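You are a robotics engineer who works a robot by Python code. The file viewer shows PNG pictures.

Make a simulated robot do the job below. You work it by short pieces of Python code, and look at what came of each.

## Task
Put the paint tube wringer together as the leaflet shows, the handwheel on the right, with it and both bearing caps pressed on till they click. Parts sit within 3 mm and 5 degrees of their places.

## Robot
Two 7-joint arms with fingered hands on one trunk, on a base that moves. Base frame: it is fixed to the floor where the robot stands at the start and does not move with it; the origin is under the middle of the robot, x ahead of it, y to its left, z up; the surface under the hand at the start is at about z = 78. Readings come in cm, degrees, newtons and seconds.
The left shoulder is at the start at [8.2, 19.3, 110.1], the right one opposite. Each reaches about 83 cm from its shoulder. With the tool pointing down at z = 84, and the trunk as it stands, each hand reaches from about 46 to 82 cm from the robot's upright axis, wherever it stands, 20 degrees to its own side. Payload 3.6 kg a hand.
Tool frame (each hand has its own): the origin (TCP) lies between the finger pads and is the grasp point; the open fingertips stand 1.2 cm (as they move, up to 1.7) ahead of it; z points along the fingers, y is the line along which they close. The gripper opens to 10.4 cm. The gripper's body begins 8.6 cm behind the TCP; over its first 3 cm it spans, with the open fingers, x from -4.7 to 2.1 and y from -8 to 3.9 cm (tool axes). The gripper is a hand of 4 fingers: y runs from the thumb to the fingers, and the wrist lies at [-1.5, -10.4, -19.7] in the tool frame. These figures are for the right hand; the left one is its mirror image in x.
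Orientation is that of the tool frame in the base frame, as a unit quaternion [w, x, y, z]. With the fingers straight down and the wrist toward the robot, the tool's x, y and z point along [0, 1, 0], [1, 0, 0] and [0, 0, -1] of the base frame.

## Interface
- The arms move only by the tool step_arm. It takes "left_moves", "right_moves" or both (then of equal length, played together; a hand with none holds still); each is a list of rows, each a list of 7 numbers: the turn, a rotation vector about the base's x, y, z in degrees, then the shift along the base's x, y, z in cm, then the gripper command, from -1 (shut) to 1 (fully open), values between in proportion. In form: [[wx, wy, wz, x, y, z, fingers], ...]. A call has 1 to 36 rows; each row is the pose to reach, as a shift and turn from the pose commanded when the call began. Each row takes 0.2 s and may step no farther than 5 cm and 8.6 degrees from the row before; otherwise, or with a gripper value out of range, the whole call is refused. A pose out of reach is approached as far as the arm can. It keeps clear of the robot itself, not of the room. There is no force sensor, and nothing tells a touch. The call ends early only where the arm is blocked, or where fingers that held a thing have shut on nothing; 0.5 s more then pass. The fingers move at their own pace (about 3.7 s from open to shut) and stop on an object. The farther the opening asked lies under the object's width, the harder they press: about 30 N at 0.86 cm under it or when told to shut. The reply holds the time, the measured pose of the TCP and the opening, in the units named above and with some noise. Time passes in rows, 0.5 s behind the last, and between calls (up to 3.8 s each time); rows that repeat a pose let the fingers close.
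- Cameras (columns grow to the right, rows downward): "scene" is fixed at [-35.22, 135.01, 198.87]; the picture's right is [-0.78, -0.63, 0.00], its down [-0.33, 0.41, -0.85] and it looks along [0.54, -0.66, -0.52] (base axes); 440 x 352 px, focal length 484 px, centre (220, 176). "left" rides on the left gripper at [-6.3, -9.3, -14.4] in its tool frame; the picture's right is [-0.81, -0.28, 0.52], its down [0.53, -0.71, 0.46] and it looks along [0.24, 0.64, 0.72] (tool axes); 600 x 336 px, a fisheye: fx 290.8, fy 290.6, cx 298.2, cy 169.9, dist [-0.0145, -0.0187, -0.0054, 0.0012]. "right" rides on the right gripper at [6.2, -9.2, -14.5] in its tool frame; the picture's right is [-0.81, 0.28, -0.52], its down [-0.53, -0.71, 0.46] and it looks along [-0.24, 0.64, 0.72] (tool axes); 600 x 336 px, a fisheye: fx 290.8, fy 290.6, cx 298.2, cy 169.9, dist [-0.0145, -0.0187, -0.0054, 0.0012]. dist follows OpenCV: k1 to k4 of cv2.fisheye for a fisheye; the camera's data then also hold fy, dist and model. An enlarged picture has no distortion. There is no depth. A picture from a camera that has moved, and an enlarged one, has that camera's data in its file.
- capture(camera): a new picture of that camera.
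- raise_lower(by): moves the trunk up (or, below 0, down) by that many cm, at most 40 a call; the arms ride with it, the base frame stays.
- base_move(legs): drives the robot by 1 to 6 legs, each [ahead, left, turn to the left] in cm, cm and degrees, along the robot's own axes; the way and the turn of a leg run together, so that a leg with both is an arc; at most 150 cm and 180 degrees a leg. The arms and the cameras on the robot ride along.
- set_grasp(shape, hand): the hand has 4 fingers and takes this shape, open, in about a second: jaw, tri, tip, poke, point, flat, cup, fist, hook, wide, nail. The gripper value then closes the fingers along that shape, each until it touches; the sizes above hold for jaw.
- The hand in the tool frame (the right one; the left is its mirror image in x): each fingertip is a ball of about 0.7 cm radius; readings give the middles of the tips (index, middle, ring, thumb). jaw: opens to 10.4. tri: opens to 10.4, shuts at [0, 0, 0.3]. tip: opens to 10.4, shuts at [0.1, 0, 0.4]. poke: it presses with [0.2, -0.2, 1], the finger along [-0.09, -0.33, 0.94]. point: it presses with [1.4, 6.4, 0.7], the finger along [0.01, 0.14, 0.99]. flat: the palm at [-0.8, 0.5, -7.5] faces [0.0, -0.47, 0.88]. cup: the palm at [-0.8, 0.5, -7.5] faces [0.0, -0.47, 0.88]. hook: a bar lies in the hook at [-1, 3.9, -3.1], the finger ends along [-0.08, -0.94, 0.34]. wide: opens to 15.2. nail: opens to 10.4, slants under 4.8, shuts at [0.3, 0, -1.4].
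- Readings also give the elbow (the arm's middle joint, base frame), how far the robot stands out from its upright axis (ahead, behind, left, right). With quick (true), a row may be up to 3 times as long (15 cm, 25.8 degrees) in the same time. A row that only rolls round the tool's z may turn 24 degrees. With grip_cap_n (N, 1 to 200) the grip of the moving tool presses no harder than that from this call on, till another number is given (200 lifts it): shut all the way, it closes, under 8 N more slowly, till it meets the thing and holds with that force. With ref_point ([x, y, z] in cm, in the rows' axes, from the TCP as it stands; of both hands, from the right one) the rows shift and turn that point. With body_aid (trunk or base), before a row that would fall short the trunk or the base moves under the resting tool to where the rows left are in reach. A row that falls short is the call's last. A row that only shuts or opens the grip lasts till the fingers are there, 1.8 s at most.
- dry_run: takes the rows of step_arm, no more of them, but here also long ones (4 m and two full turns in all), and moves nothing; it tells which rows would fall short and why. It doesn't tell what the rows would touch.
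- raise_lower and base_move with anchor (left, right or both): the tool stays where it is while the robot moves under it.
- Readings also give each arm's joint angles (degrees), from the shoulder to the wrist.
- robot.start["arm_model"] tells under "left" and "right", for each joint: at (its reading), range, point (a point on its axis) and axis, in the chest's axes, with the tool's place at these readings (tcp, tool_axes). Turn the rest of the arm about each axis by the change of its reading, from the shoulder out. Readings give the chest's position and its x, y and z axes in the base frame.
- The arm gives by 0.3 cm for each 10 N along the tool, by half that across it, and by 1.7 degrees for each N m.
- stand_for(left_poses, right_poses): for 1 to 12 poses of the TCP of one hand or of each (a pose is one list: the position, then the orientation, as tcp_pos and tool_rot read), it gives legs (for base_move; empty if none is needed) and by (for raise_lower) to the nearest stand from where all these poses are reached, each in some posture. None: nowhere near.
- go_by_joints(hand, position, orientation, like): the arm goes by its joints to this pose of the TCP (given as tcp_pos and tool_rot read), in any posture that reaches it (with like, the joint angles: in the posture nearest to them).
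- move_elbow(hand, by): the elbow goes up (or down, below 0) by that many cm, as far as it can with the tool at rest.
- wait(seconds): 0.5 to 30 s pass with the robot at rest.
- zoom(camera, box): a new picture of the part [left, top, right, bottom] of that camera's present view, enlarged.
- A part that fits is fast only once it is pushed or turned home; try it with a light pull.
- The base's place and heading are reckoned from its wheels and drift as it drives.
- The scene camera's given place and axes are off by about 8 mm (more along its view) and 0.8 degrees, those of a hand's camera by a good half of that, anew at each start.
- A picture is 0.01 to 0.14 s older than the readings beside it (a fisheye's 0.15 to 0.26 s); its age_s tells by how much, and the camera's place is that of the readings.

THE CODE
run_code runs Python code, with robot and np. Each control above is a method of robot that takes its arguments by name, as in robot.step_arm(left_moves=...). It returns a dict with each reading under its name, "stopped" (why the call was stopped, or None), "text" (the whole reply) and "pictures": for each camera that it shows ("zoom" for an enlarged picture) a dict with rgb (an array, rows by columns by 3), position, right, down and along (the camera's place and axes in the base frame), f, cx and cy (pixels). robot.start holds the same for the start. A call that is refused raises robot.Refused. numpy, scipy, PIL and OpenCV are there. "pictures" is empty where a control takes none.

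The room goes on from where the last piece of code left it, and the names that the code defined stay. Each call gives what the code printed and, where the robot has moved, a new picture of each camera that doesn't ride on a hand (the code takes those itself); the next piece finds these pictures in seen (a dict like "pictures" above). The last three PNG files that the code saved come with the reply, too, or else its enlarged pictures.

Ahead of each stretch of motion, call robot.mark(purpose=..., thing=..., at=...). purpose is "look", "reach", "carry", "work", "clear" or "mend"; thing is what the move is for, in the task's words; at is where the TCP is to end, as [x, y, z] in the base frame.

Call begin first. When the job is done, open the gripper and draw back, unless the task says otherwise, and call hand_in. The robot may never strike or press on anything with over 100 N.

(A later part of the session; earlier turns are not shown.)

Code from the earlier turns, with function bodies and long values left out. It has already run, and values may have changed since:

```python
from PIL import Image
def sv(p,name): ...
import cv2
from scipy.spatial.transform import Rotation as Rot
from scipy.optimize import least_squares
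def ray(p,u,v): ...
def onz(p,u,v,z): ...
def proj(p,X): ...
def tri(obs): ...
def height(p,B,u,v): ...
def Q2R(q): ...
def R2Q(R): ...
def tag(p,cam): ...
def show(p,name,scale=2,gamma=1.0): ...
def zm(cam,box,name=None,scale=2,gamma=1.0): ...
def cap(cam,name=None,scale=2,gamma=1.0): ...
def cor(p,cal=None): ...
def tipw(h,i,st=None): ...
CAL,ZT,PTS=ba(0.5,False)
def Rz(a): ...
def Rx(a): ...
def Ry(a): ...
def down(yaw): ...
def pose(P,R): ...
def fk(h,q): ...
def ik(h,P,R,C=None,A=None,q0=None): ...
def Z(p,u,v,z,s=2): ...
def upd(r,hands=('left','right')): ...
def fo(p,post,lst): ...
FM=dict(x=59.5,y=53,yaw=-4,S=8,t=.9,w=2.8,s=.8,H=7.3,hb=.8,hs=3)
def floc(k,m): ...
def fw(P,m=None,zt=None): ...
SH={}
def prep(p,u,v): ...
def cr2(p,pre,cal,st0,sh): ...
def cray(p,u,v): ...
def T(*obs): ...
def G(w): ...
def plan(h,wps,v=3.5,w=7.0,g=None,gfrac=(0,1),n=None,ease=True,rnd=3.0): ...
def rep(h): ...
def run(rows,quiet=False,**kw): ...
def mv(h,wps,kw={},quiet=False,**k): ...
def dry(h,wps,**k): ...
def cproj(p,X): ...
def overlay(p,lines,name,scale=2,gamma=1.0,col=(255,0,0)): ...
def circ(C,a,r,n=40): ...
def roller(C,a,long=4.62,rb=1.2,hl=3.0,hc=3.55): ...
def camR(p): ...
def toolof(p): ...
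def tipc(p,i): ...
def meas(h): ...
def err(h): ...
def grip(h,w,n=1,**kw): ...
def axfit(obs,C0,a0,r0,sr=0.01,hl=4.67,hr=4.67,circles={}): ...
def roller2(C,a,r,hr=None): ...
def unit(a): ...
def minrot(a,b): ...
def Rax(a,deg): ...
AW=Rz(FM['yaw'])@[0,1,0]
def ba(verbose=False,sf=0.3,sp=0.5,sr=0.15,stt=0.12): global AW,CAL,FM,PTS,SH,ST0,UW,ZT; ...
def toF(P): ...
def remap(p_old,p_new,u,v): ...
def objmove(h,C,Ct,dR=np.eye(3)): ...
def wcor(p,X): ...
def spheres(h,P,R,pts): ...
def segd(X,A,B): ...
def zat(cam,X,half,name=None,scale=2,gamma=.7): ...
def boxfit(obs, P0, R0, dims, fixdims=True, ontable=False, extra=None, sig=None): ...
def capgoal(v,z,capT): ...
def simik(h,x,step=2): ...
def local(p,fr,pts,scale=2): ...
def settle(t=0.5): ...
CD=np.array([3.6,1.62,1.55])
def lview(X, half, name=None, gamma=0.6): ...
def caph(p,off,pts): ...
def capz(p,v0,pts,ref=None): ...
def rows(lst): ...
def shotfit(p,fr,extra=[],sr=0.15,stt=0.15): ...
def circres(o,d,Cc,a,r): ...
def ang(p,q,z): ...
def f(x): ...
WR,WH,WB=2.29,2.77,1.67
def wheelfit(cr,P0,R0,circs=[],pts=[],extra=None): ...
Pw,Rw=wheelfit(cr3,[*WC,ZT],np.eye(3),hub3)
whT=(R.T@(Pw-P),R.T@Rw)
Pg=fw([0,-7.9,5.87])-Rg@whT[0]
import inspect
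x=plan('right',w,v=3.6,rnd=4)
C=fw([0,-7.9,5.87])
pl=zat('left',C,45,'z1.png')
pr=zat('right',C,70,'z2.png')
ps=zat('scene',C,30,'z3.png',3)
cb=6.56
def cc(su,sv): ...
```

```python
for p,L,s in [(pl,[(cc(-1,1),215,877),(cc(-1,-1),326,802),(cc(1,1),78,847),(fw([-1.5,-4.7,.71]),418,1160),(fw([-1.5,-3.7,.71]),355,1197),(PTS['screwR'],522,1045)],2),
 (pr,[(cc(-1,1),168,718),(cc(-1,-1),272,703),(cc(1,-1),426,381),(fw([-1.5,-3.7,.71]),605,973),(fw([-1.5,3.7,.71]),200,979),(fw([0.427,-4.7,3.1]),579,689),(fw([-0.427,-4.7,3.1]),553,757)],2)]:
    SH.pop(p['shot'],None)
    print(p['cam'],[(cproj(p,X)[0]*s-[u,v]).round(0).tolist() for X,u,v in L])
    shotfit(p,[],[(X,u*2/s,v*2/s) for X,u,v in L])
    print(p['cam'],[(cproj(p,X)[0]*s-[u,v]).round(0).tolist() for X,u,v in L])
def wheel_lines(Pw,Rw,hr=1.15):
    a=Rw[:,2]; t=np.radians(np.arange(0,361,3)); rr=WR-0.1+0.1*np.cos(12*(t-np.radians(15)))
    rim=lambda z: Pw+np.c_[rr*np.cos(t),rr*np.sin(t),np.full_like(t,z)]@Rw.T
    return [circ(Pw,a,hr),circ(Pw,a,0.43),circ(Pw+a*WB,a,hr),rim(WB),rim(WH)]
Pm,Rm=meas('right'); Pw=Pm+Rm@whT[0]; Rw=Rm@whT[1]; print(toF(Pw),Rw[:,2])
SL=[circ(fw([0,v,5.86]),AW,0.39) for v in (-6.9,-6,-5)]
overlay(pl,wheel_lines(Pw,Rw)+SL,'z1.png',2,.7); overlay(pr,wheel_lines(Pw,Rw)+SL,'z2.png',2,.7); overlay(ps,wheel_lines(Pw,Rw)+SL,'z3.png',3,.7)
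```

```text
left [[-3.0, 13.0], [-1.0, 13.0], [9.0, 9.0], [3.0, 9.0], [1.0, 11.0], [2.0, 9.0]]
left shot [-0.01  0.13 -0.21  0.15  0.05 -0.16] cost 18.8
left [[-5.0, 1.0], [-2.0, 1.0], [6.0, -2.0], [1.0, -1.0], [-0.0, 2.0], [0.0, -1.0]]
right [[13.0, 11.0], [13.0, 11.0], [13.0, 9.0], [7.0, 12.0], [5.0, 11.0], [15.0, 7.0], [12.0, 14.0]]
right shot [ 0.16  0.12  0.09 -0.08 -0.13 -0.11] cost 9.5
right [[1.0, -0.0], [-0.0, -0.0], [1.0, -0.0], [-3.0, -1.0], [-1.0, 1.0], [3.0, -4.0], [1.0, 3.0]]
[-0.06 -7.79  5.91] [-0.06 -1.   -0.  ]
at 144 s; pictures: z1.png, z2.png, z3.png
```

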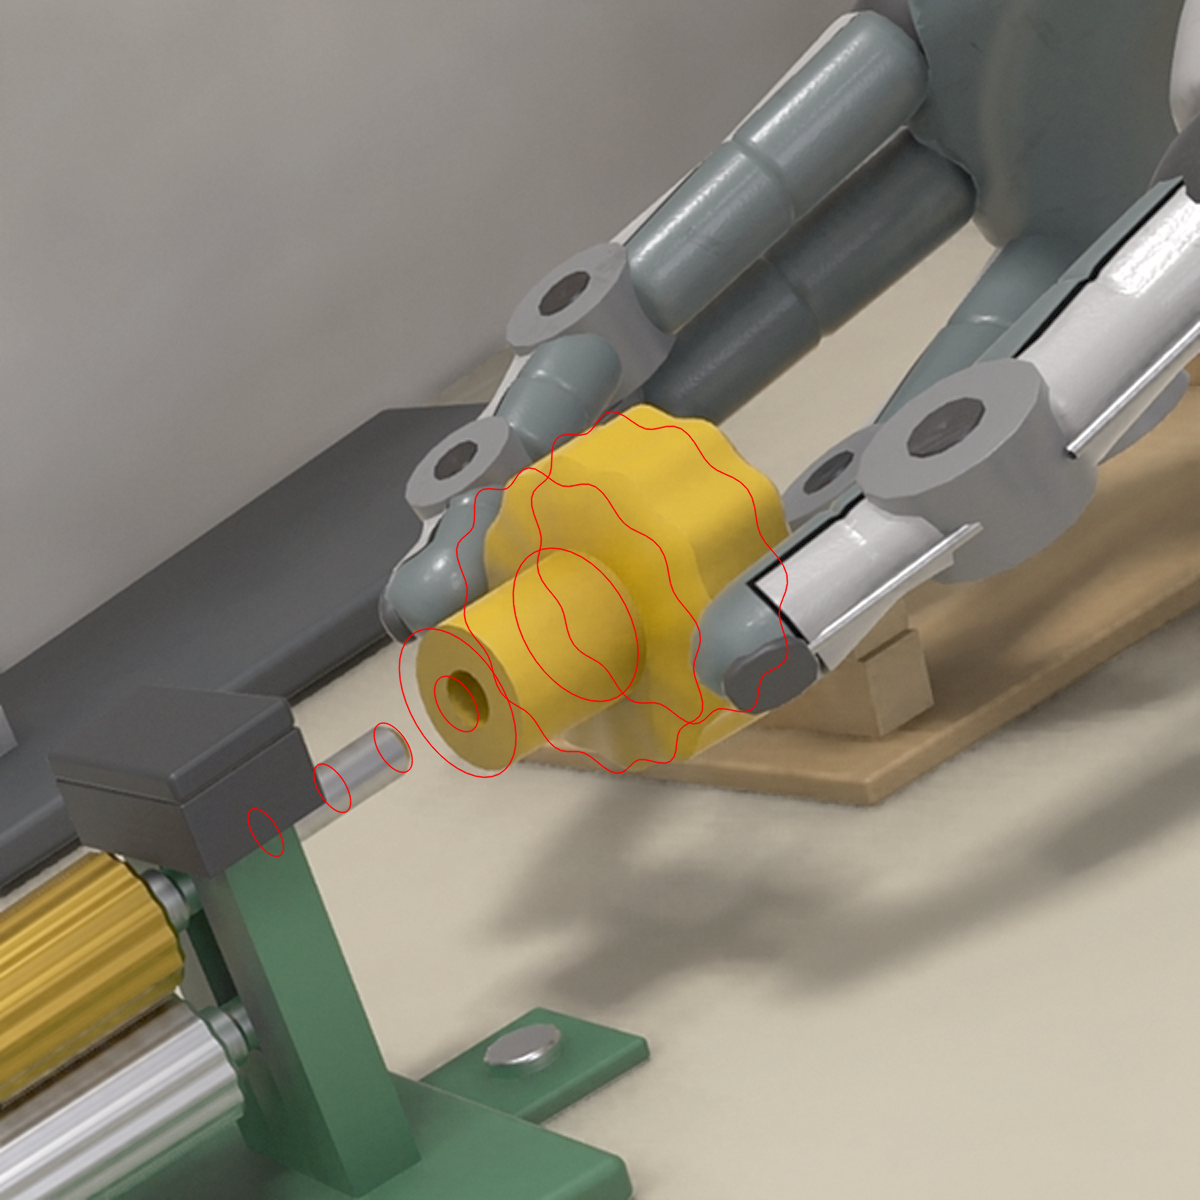

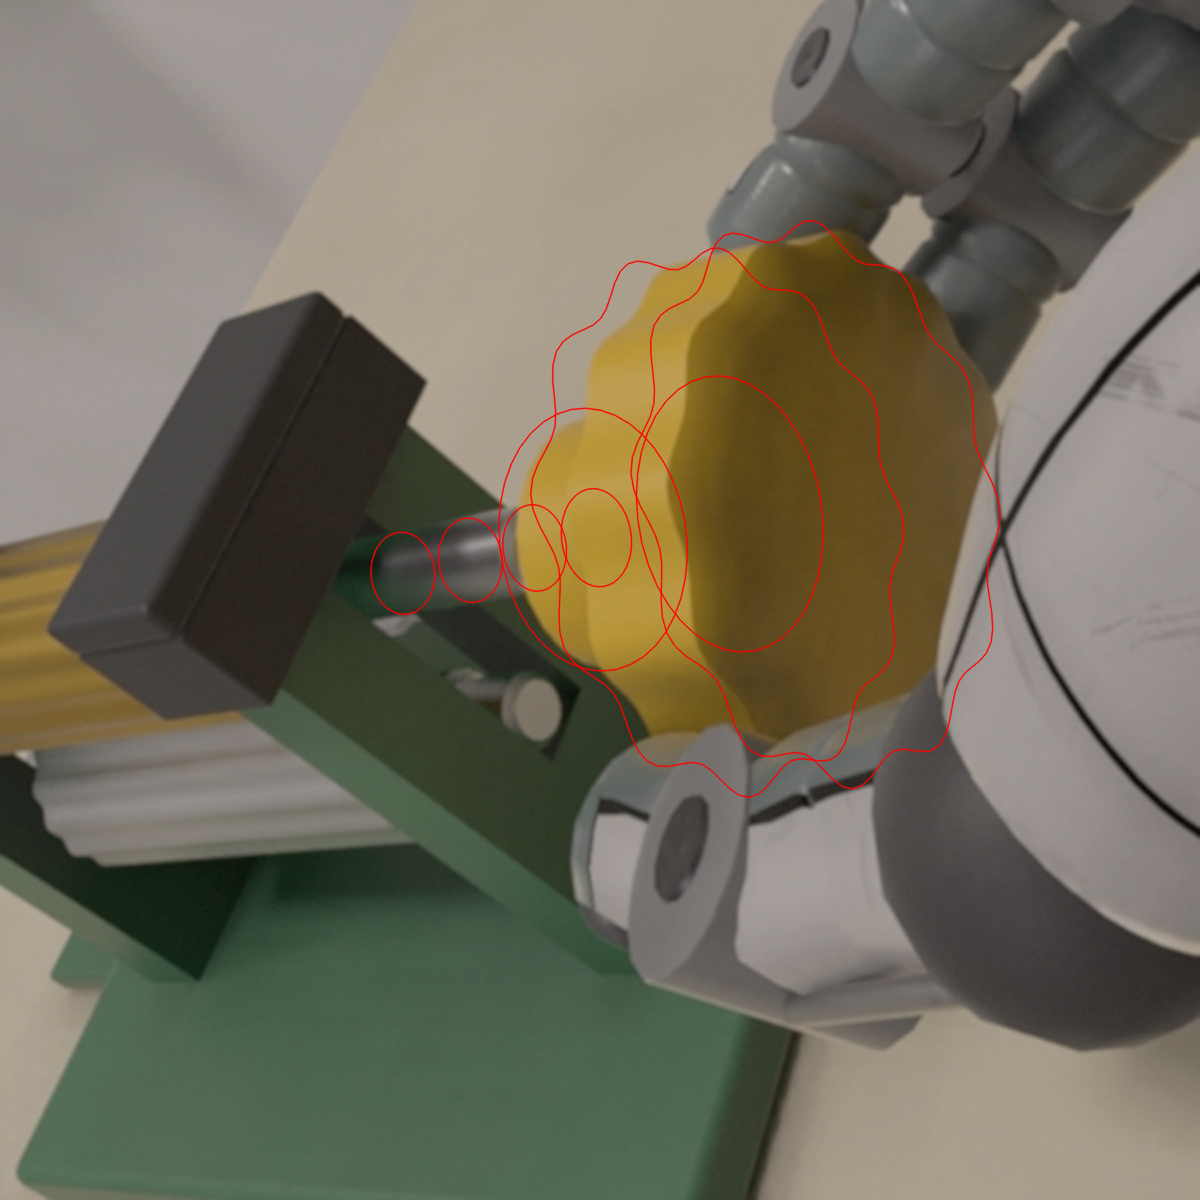

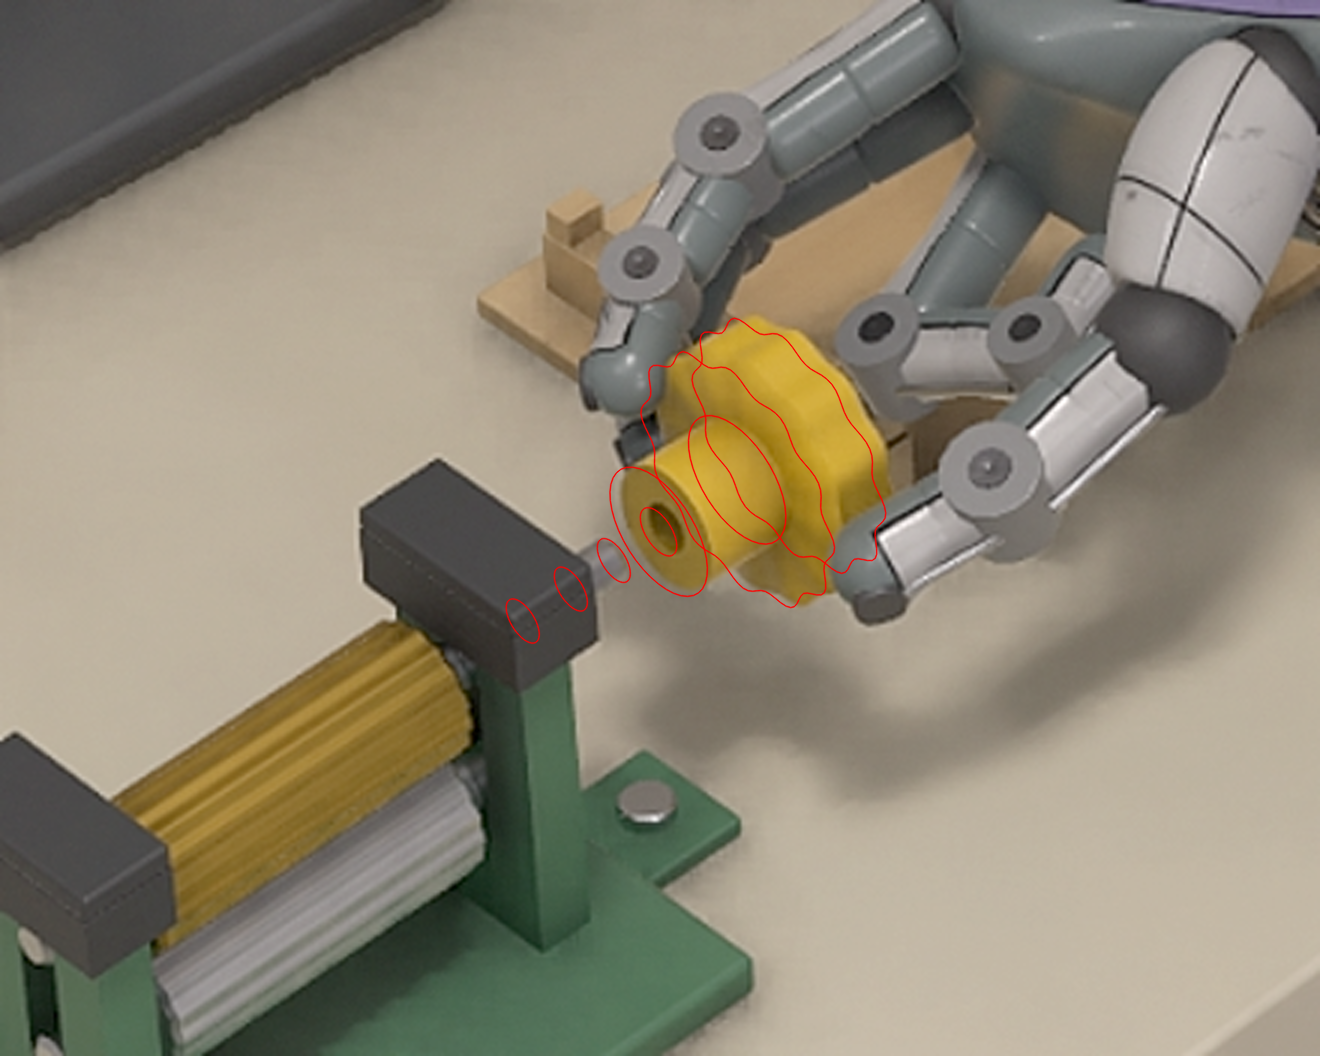

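```python
def crop(p,box,name,k=4,s=2,gamma=.8):
    l,t,r_,b=box; a=(255*(p['rgb']/255.)**gamma).astype(np.uint8)
    a=cv2.resize(a,None,fx=s*k,fy=s*k,interpolation=cv2.INTER_CUBIC)[t*k:b*k,l*k:r_*k]
    Image.fromarray(a).save(name)
crop(pl,(280,520,680,860),'z1.png',3); crop(ps,(560,380,860,640),'z3.png',4,3); crop(pr,(330,200,1030,780),'z2.png',2)
```

```text
at 144 s; pictures: z1.png, z3.png, z2.png
```

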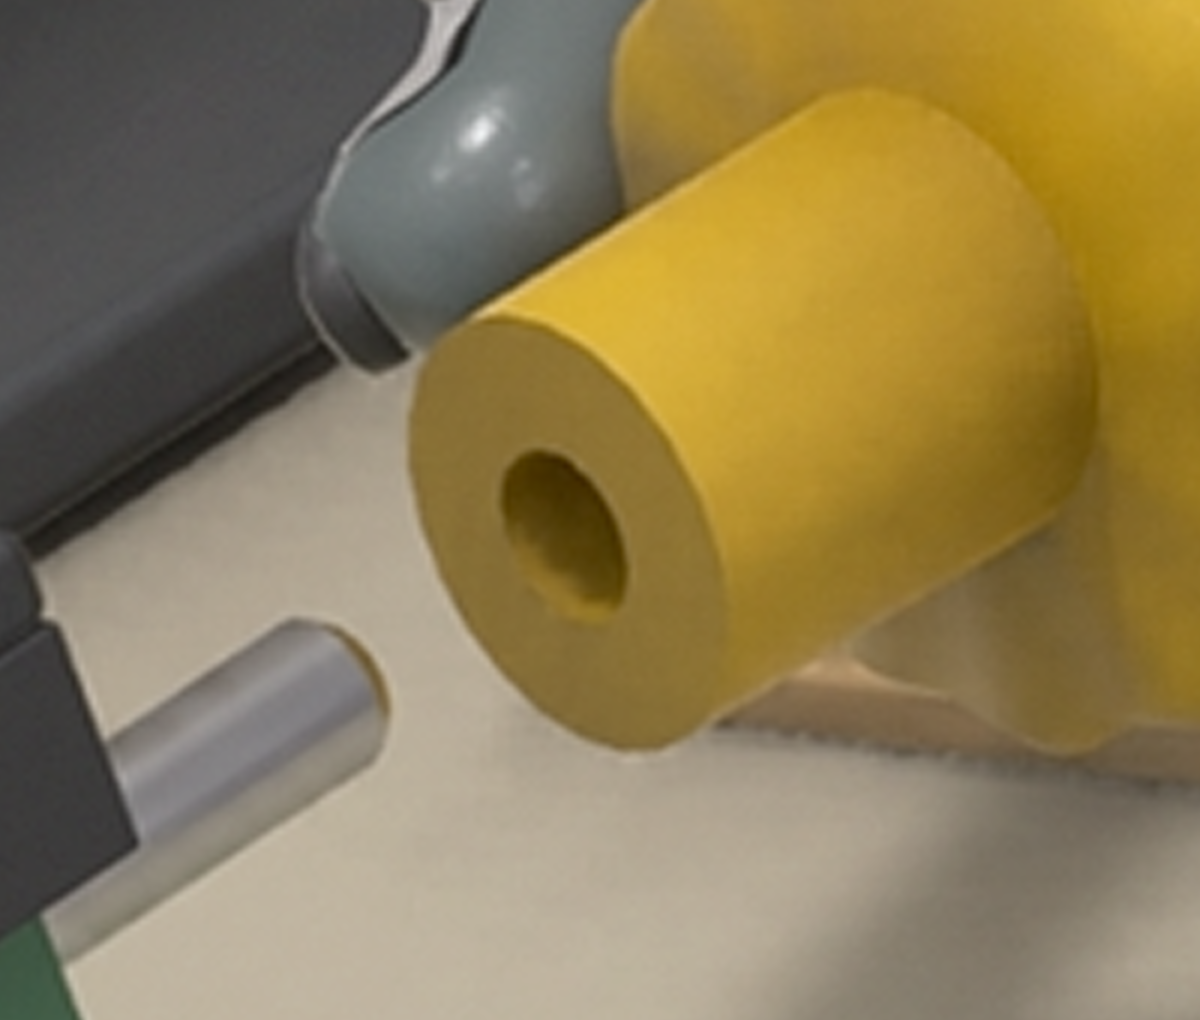

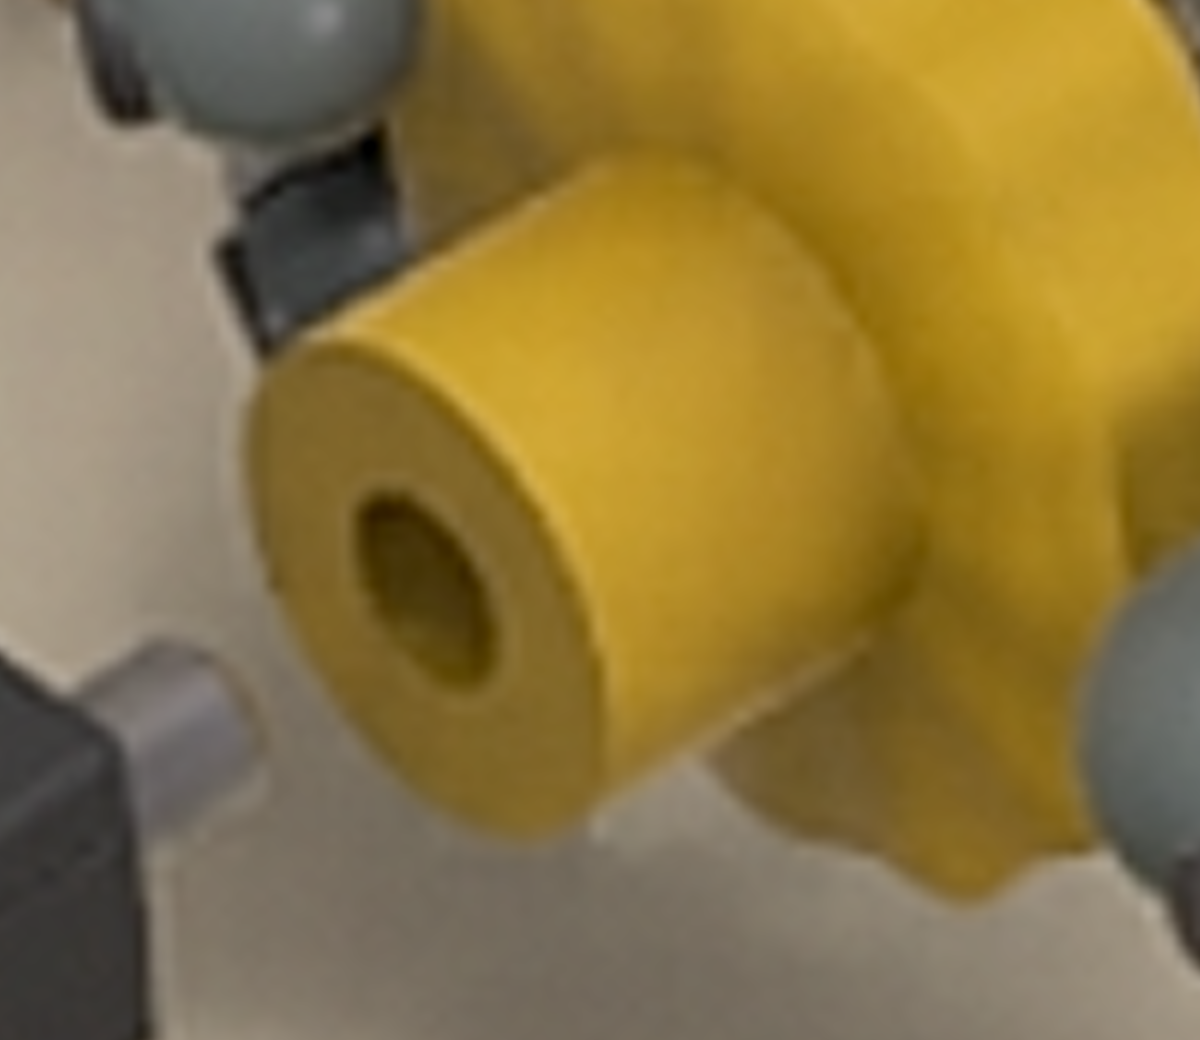

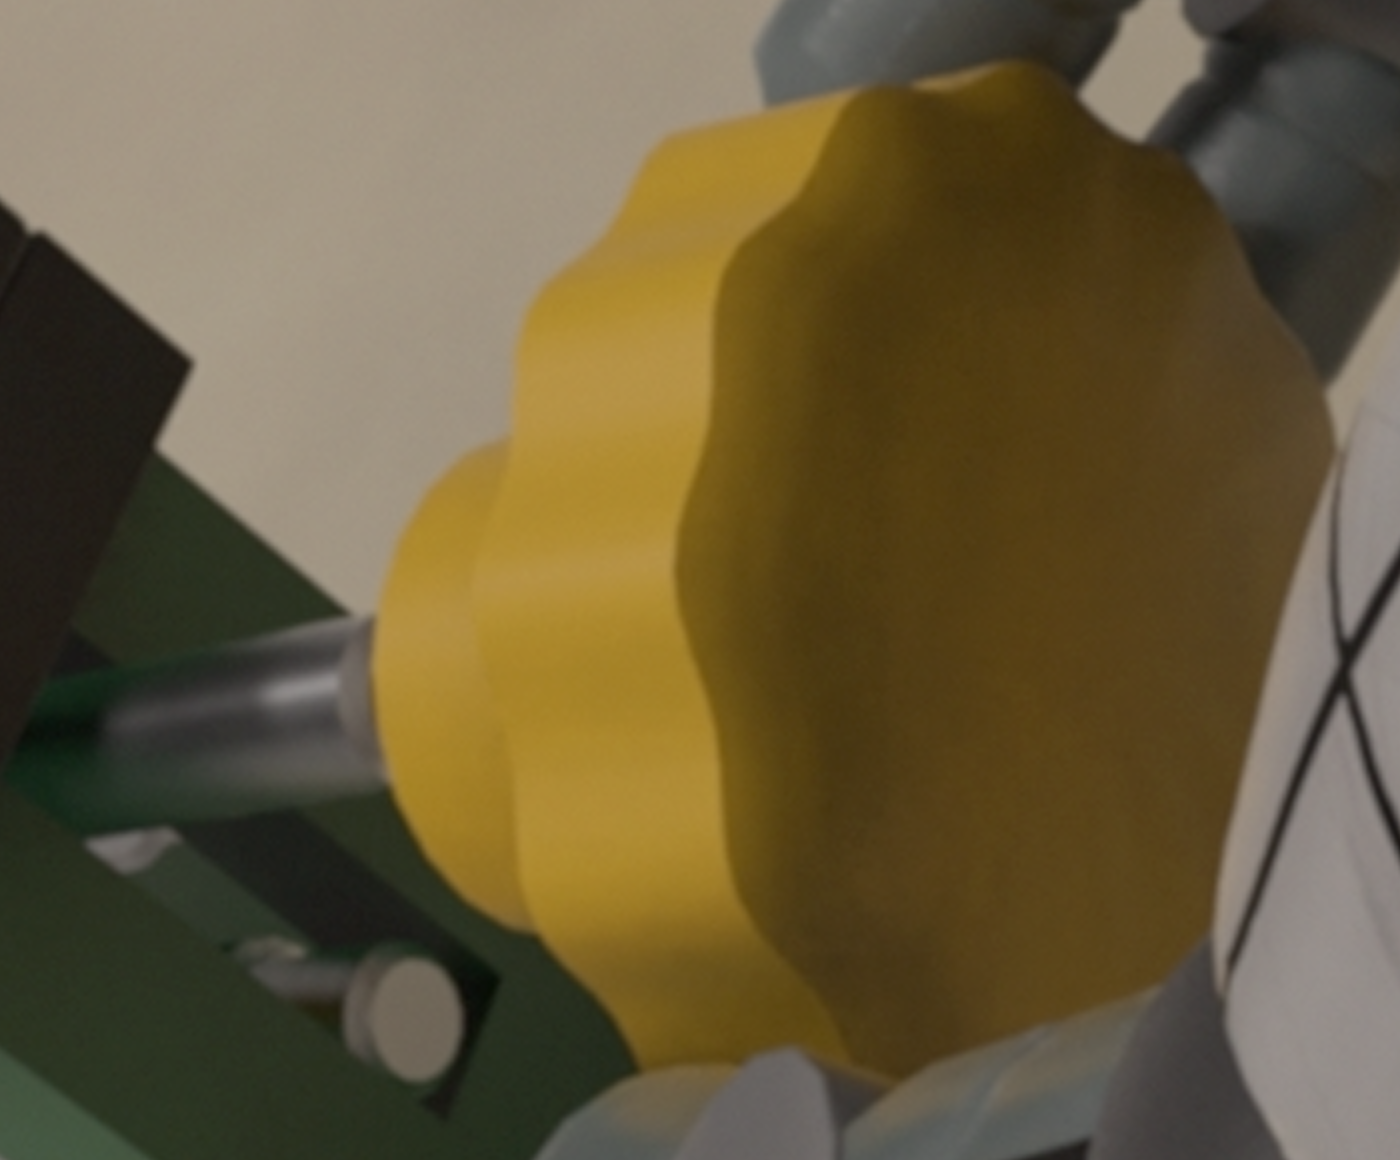

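```python
def cvres(o,d,ts):
    dd=np.linalg.norm(np.cross(d,ts-o),axis=1); i=min(max(dd.argmin(),1),len(ts)-2); m=unit(np.cross(ts[i+1]-ts[i-1],d)); return m@(o-ts[i])
TT=np.radians(np.arange(-2,363,1.0))
def jfit(obs,P0,R0,par0,free=True,vb=True):
    rays=[(k,p['cam'],cray(p,u,v),np.array(p['right']),np.array(p['down'])) for p,k,u,v in obs]; keys=list(par0); cams=['left','right','scene']
    def f(x):
        P=x[:3]; R=Rot.from_rotvec(x[3:6]).as_matrix()@R0; a=R[:,2]; q=dict(zip(keys,x[12:])); e=[]
        cv=lambda r,z: P+np.c_[r*np.cos(TT),r*np.sin(TT),np.full_like(TT,z)]@R.T
        lob=q['R']-q['A']+q['A']*np.cos(12*(TT-np.radians(15)))
        S0=fw([q['su'],q['sv'],q['sz']])
        C={'face':cv(q['hr'],0),'bore':cv(q['br'],0),'root':cv(q['hr'],q['WB']),'in':cv(lob,q['WB']),'out':cv(lob,q['WH']),'send':circ(S0,AW,q['sr']-0.06,200)}
        for k,c,(o,d),ri,dn in rays:
            j=cams.index(c); o=o+x[6+2*j]*ri+x[7+2*j]*dn; sg=0.02 if c=='scene' else 0.012
            if k in C: e.append(cvres(o,d,C[k])/(sg*(2 if k in('root','in','out','send') else 1)))
            elif k=='hub': e.append((abs(unit(np.cross(d,a))@(P-o))-q['hr'])/sg)
            elif k=='sh': e.append((abs(unit(np.cross(d,AW))@(S0-o))-q['sr'])/sg)
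        return np.r_[e,x[6:12]/0.04,[(q[k]-par0[k])/((0.1 if free else 0.005) if k not in('su','sz','sv') else 0.03) for k in keys]]
    s=least_squares(f,np.r_[P0,np.zeros(9),[par0[k] for k in keys]],loss='soft_l1',jac='3-point',x_scale=0.1,diff_step=None); R=Rot.from_rotvec(s.x[3:6]).as_matrix()@R0; q=dict(zip(keys,s.x[12:]))
    sd=np.sqrt(np.diag(np.linalg.pinv(s.jac.T@s.jac)))
    if vb: print('cost',round(s.cost,1),len(obs),'face F',toF(s.x[:3]).round(3).tolist(),'axisF deg',np.degrees(Rz(FM['yaw']).T@R[:,2])[[0,2]],'sd',sd[:3].round(3).tolist(),np.degrees(sd[3:6]),'off',s.x[6:12],{k:round(float(v),3) for k,v in q.items()})
    return s.x[:3],R,q
def pk(p,k,L,box=(0,0),kk=1,s=2,off=(0,0)): return [(p,k,(box[0]+u/kk+off[0])/s,(box[1]+v/kk+off[1])/s) for u,v in L]
bl=dict(box=(280,520),kk=3); bs=dict(box=(560,380),kk=4,s=3,off=(-0.5,3.3)); br=dict(box=(330,200),kk=2)
obs=pk(pl,'face',[(408,450),(420,370),(500,318),(560,332),(640,398),(700,520),(726,640),(700,728),(640,751),(560,720),(480,630),(430,530)],**bl)+pk(pl,'bore',[(502,505),(540,451),(590,482),(627,565),(595,622),(545,595)],**bl)+pk(pl,'root',[(870,88),(950,118),(1030,205),(1080,310),(1096,400),(1080,480)],**bl)+pk(pl,'hub',[(550,272),(780,125),(780,681),(1000,549)],**bl)+pk(pl,'sh',[(130,727),(270,632),(90,946),(350,778)],**bl)+pk(pl,'send',[(345,632),(380,680),(389,715)],**bl)
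obs+=pk(ps,'face',[(246,450),(270,365),(340,343),(430,388),(530,505),(595,640),(606,750),(580,820),(520,843),(420,800),(320,680),(262,550)],**bs)+pk(ps,'bore',[(355,540),(390,492),(455,540),(497,640),(465,689),(395,640)],**bs)+pk(ps,'hub',[(400,272),(560,180),(650,772),(830,660)],**bs)+pk(ps,'root',[(680,155),(780,220),(870,350),(925,520)],**bs)+pk(ps,'sh',[(100,678),(140,648),(170,830),(240,790)],**bs)+pk(ps,'send',[(215,660),(255,720)],**bs)
obs+=pk(pr,'face',[(500,440),(430,487),(388,570),(373,670),(388,780),(440,875),(520,930)],**br)+pk(pr,'sh',[(100,668),(330,620),(130,829),(370,793)],**br)+pk(pr,'out',[(1020,61),(1075,95),(1130,143),(1185,165),(1230,230),(1270,305),(1310,360),(1333,440),(940,92),(880,86),(845,105),(810,180),(760,228),(725,275),(713,370),(700,460),(676,560),(690,640),(715,730),(725,840),(750,920),(810,990),(845,1050)],**br)+pk(pr,'in',[(670,138),(640,175),(605,240),(545,288),(520,345),(513,420),(545,940),(600,1000),(635,1060)],**br)
obs+=pk(pl,'out',[(640,405),(675,417),(705,419),(728,445),(770,482),(785,520)])+pk(pl,'in',[(486,560),(497,515),(510,480),(640,771),(595,751),(570,742),(680,761)])
obs+=pk(ps,'out',[(755,317),(775,327),(800,330),(825,360),(850,383),(865,415),(885,445)],s=3,off=(-.5,3.3))+pk(ps,'in',[(802,606),(778,593),(750,583),(828,593)],s=3,off=(-.5,3.3))
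par=dict(R=2.29,A=0.08,hr=1.1,br=0.43,WB=1.67,WH=2.77,su=0,sv=-6.9,sz=5.86,sr=0.39)
Pw1,Rw1,q1=jfit(obs,Pw-AW*0.2,Rw,par)
def wl(P,R,q):
    cv=lambda r,z: P+np.c_[r*np.cos(TT),r*np.sin(TT),np.full_like(TT,z)]@R.T; lob=q['R']-q['A']+q['A']*np.cos(12*(TT-np.radians(15)))
    return [cv(q['hr'],0),cv(q['br'],0),cv(q['hr'],q['WB']),cv(lob,q['WB']),cv(lob,q['WH'])]
overlay(pl,wl(Pw1,Rw1,q1)+SL,'z1.png',2,.7); overlay(pr,wl(Pw1,Rw1,q1)+SL,'z2.png',2,.7)
```

```text
cost 51.5 134 face F [-0.115, -7.918, 5.897] axisF deg [-1.   -2.08] sd [0.028, 0.023, 0.025] [0.21 0.64 0.21] off [-0.01  0.   -0.02  0.01  0.03 -0.01] {'R': 2.258, 'A': 0.071, 'hr': 1.087, 'br': 0.428, 'WB': 1.735, 'WH': 2.871, 'su': 0.014, 'sv': -6.901, 'sz': 5.853, 'sr': 0.386}
at 144 s; pictures: z1.png, z2.png
```

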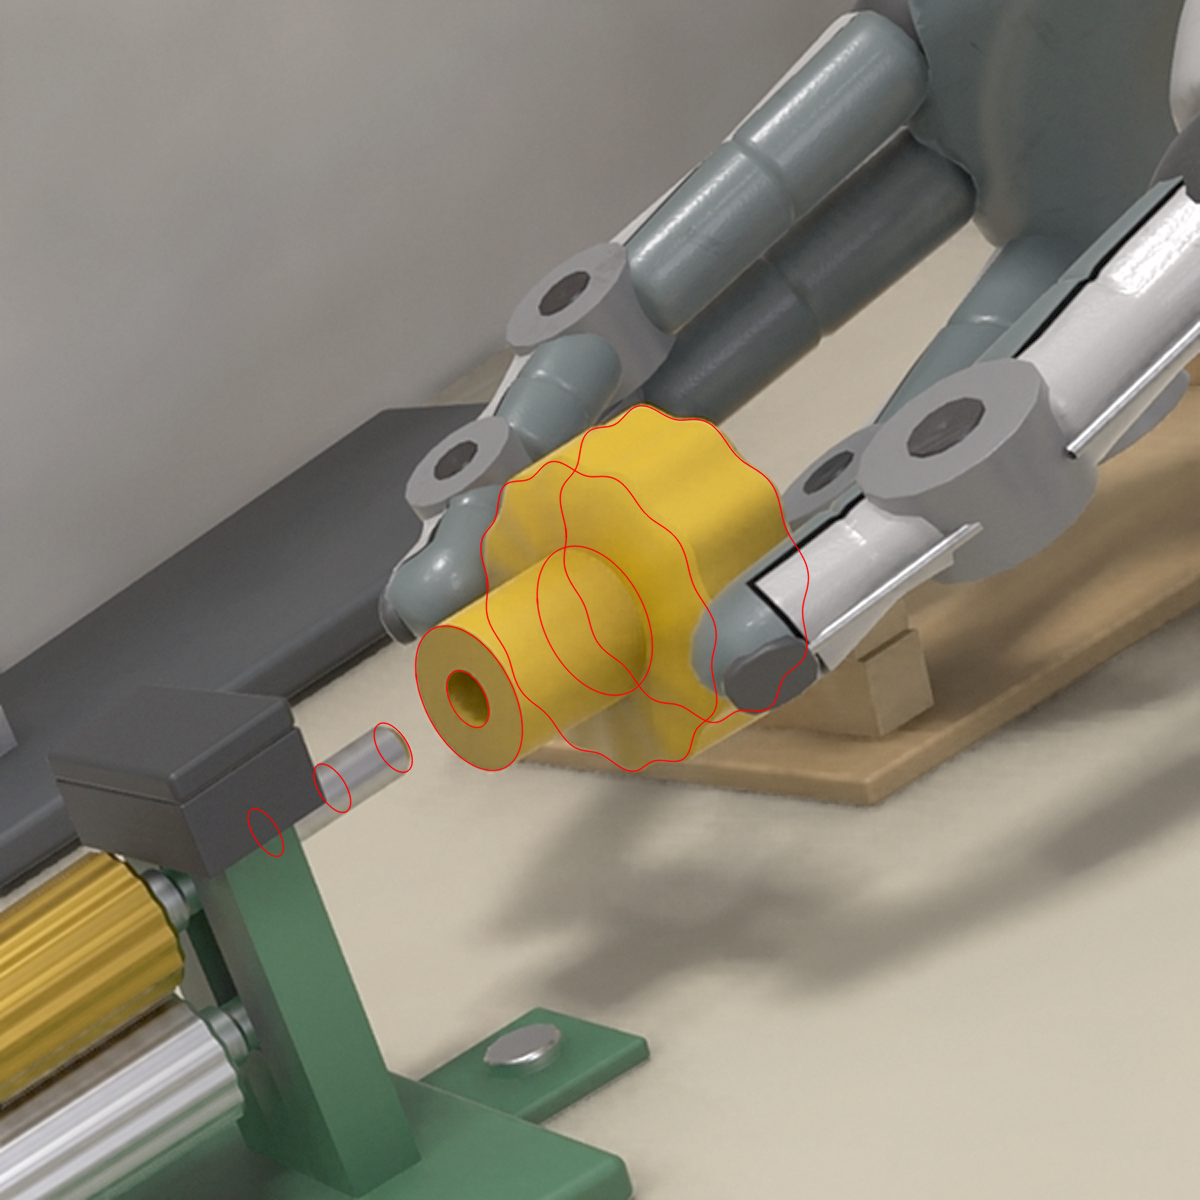

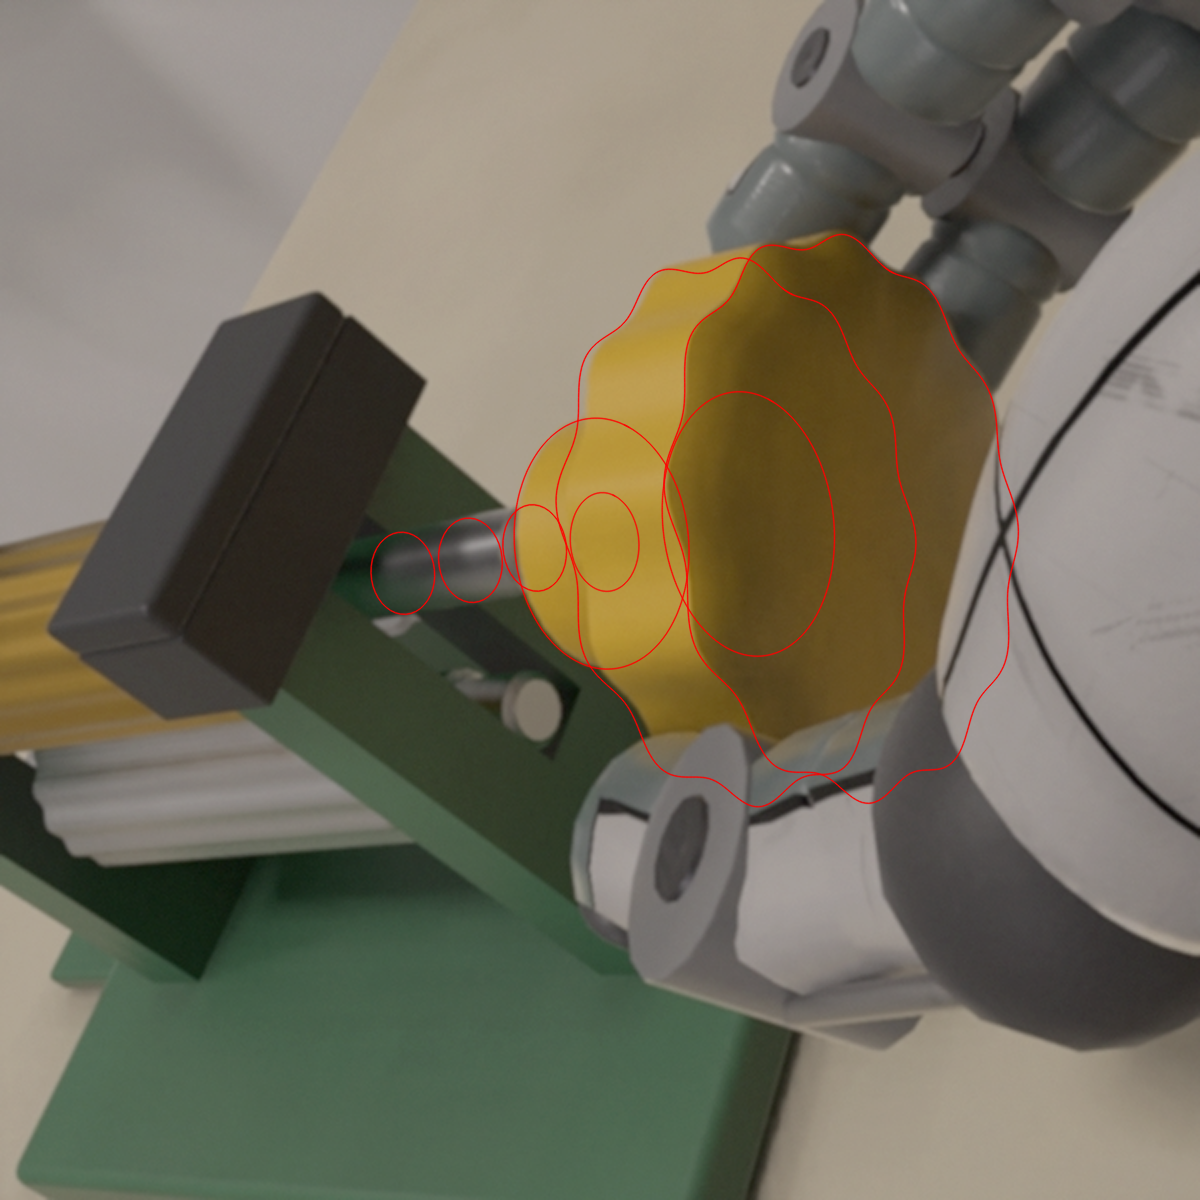

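```python
src=inspect.getsource(jfit).replace("'root':cv(q['hr'],q['WB'])","'root':cv(q['hr'],q['WRt'])"); exec(src)
par['WRt']=1.6; par['WB']=1.8; par['WH']=2.85
Pw1,Rw1,q1=jfit(obs,Pw1,Rw1,par)
Pm,Rm=meas('right'); print('in hand',Rm.T@(Pw1-Pm),Rm.T@Rw1[:,2])
for i in (0,1,3): t=Rw1.T@(tipw('right',i)-Pw1); print(i,t,np.hypot(*t[:2]),np.degrees(np.arctan2(t[1],t[0])))
```

```text
cost 28.6 134 face F [-0.12, -7.912, 5.9] axisF deg [-0.78 -2.39] sd [0.029, 0.023, 0.025] [0.18 0.46 0.18] off [-0.02  0.   -0.02  0.01  0.02 -0.01] {'R': 2.275, 'A': 0.067, 'hr': 1.088, 'br': 0.426, 'WB': 1.796, 'WH': 2.863, 'su': 0.018, 'sv': -6.901, 'sz': 5.85, 'sr': 0.386, 'WRt': 1.64}
in hand [ 0.69 -0.24  2.07] [-0.35 -0.01 -0.94]
0 [2.75 0.16 1.55] 2.7597140771850026 3.390370450136768
1 [ 2.25 -1.38  2.15] 2.643547530587059 -31.5893800953794
3 [-2.65  0.66  1.95] 2.7276657663760657 165.97297836875515
at 144 s; pictures: none, as the robot has not moved
```

```python
whT=(Rm.T@(Pw1-Pm),Rm.T@Rw1)
dR=minrot(Rw1[:,2],-AW); tgt=fw([0.018,-7.15,5.85])
w1=objmove('right',Pw1,tgt,dR)
mv('right',[w1],n=4,quiet=True); settle(); rep('right')
def shots(C=fw([0,-7.9,5.87])):
    return zat('left',C,45),zat('right',C,70),zat('scene',C,30)
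pl0,pr0,ps0=pl,pr,ps
pl,pr,ps=shots(); show(pl,'z1.png',2,.7); show(pr,'z2.png',2,.7); show(ps,'z3.png',3,.7)
```

```text
right tcp [60.18 45.7  83.81] dP [-0.09 -0.14 -0.08] dR [ 0.21 -0.11 -0.06] w 3.78 q [76.3, 29.7, -75.3, 109.2, -13.4, -43.5, 145.0] elbow [45.47, -1.21, 89.92] t 145.8 chest [16.36, 24.18, 111.08]
  tips [[0.9, 2.39, 0.32], [-0.83, 2.28, 0.34], [-2.57, -0.39, -6.65], [-0.02, -2.97, 0.32]]
at 146 s; pictures: scene, z1.png, z2.png, z3.png
```

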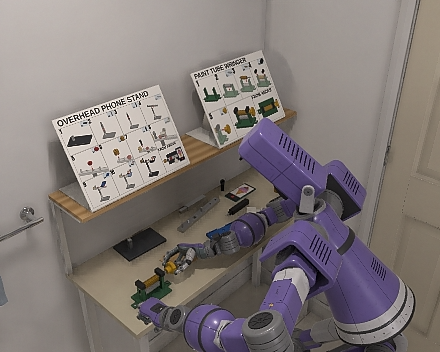

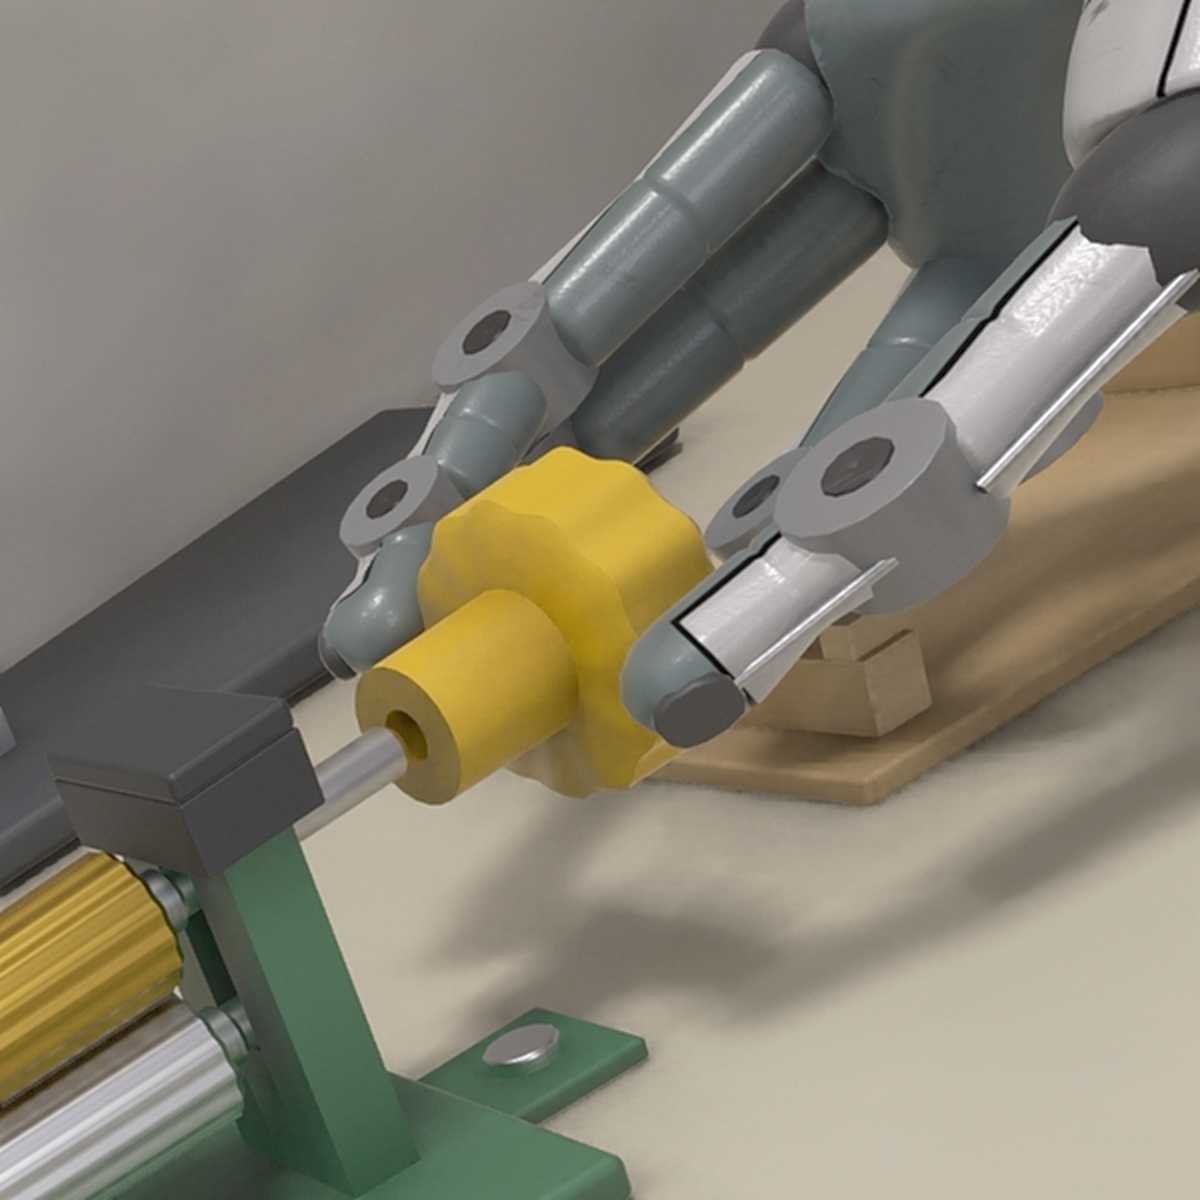

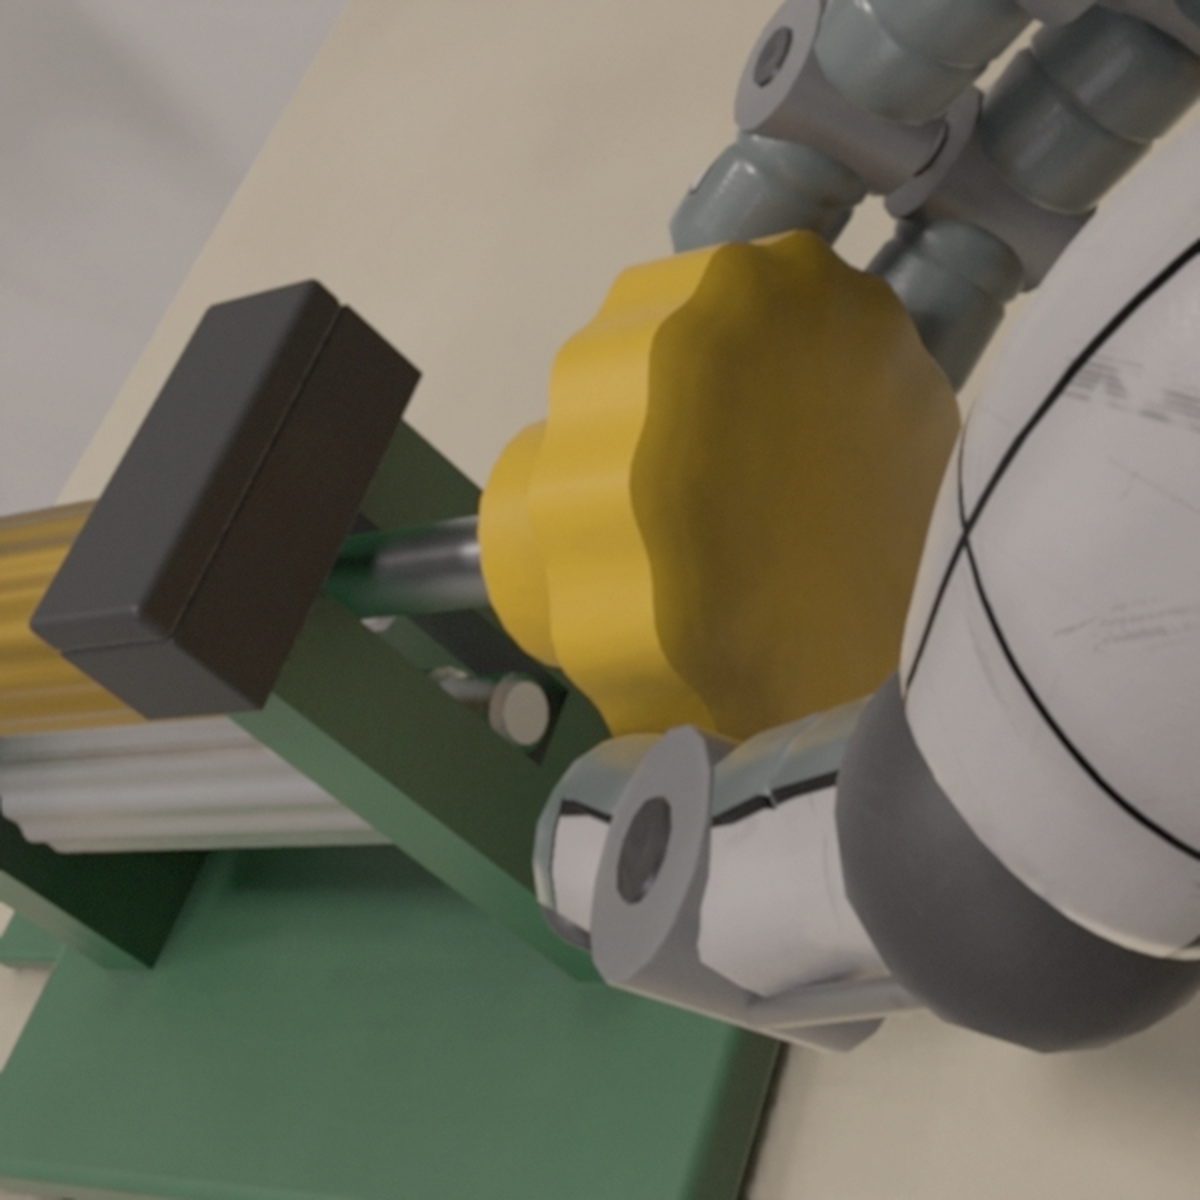

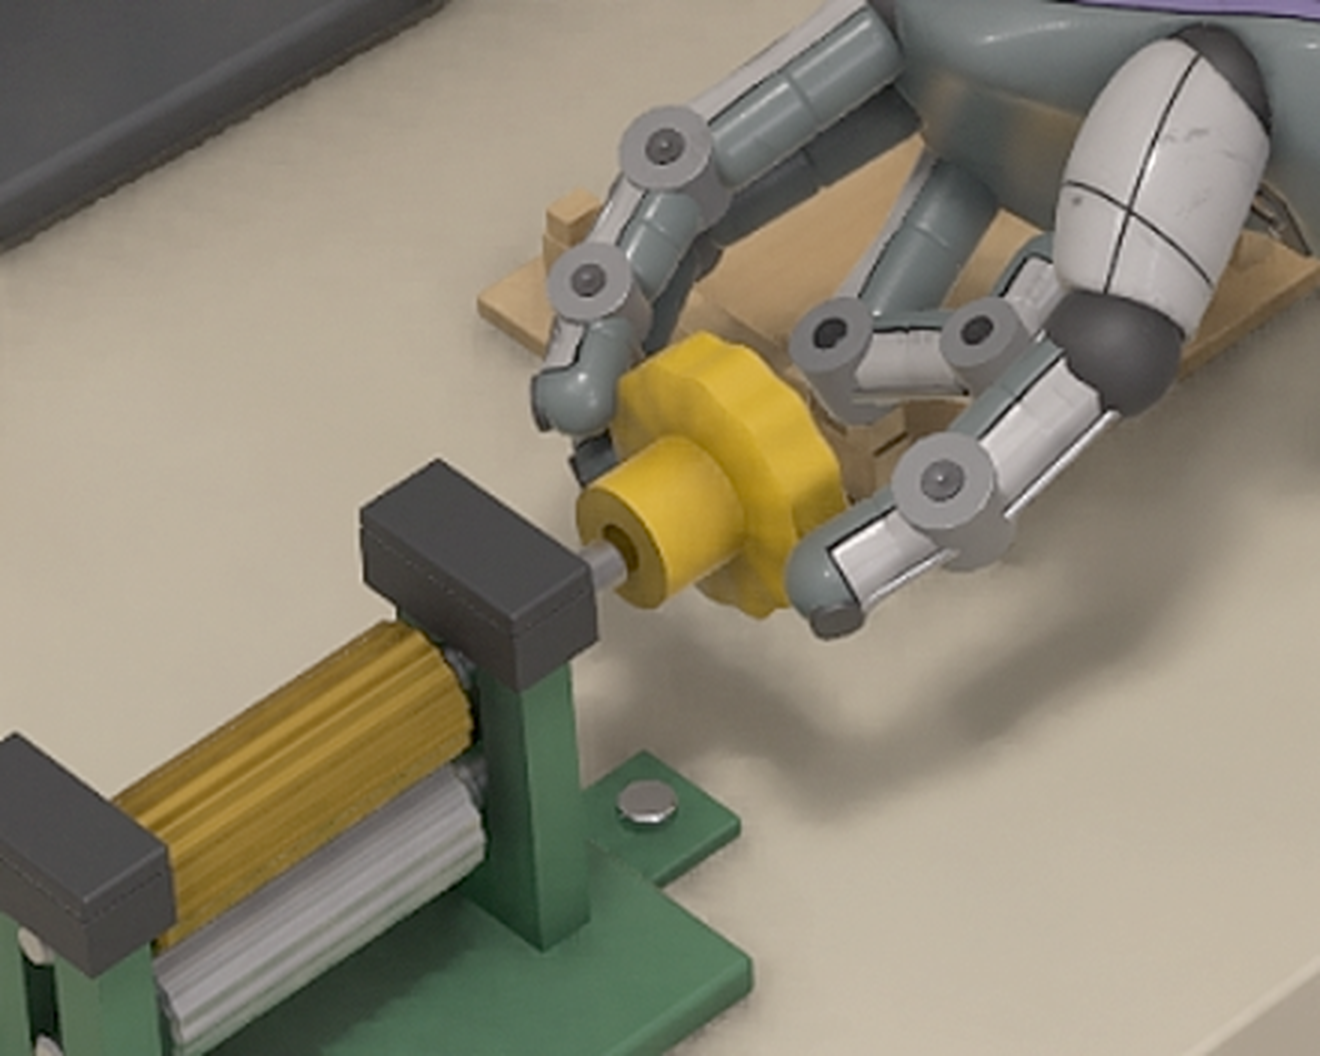

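```python
crop(pl,(250,560,650,860),'z1.png',3); crop(ps,(520,400,820,660),'z3.png',4,3); crop(pr,(290,200,990,780),'z2.png',2)
```

```text
at 146 s; pictures: z1.png, z3.png, z2.png
```

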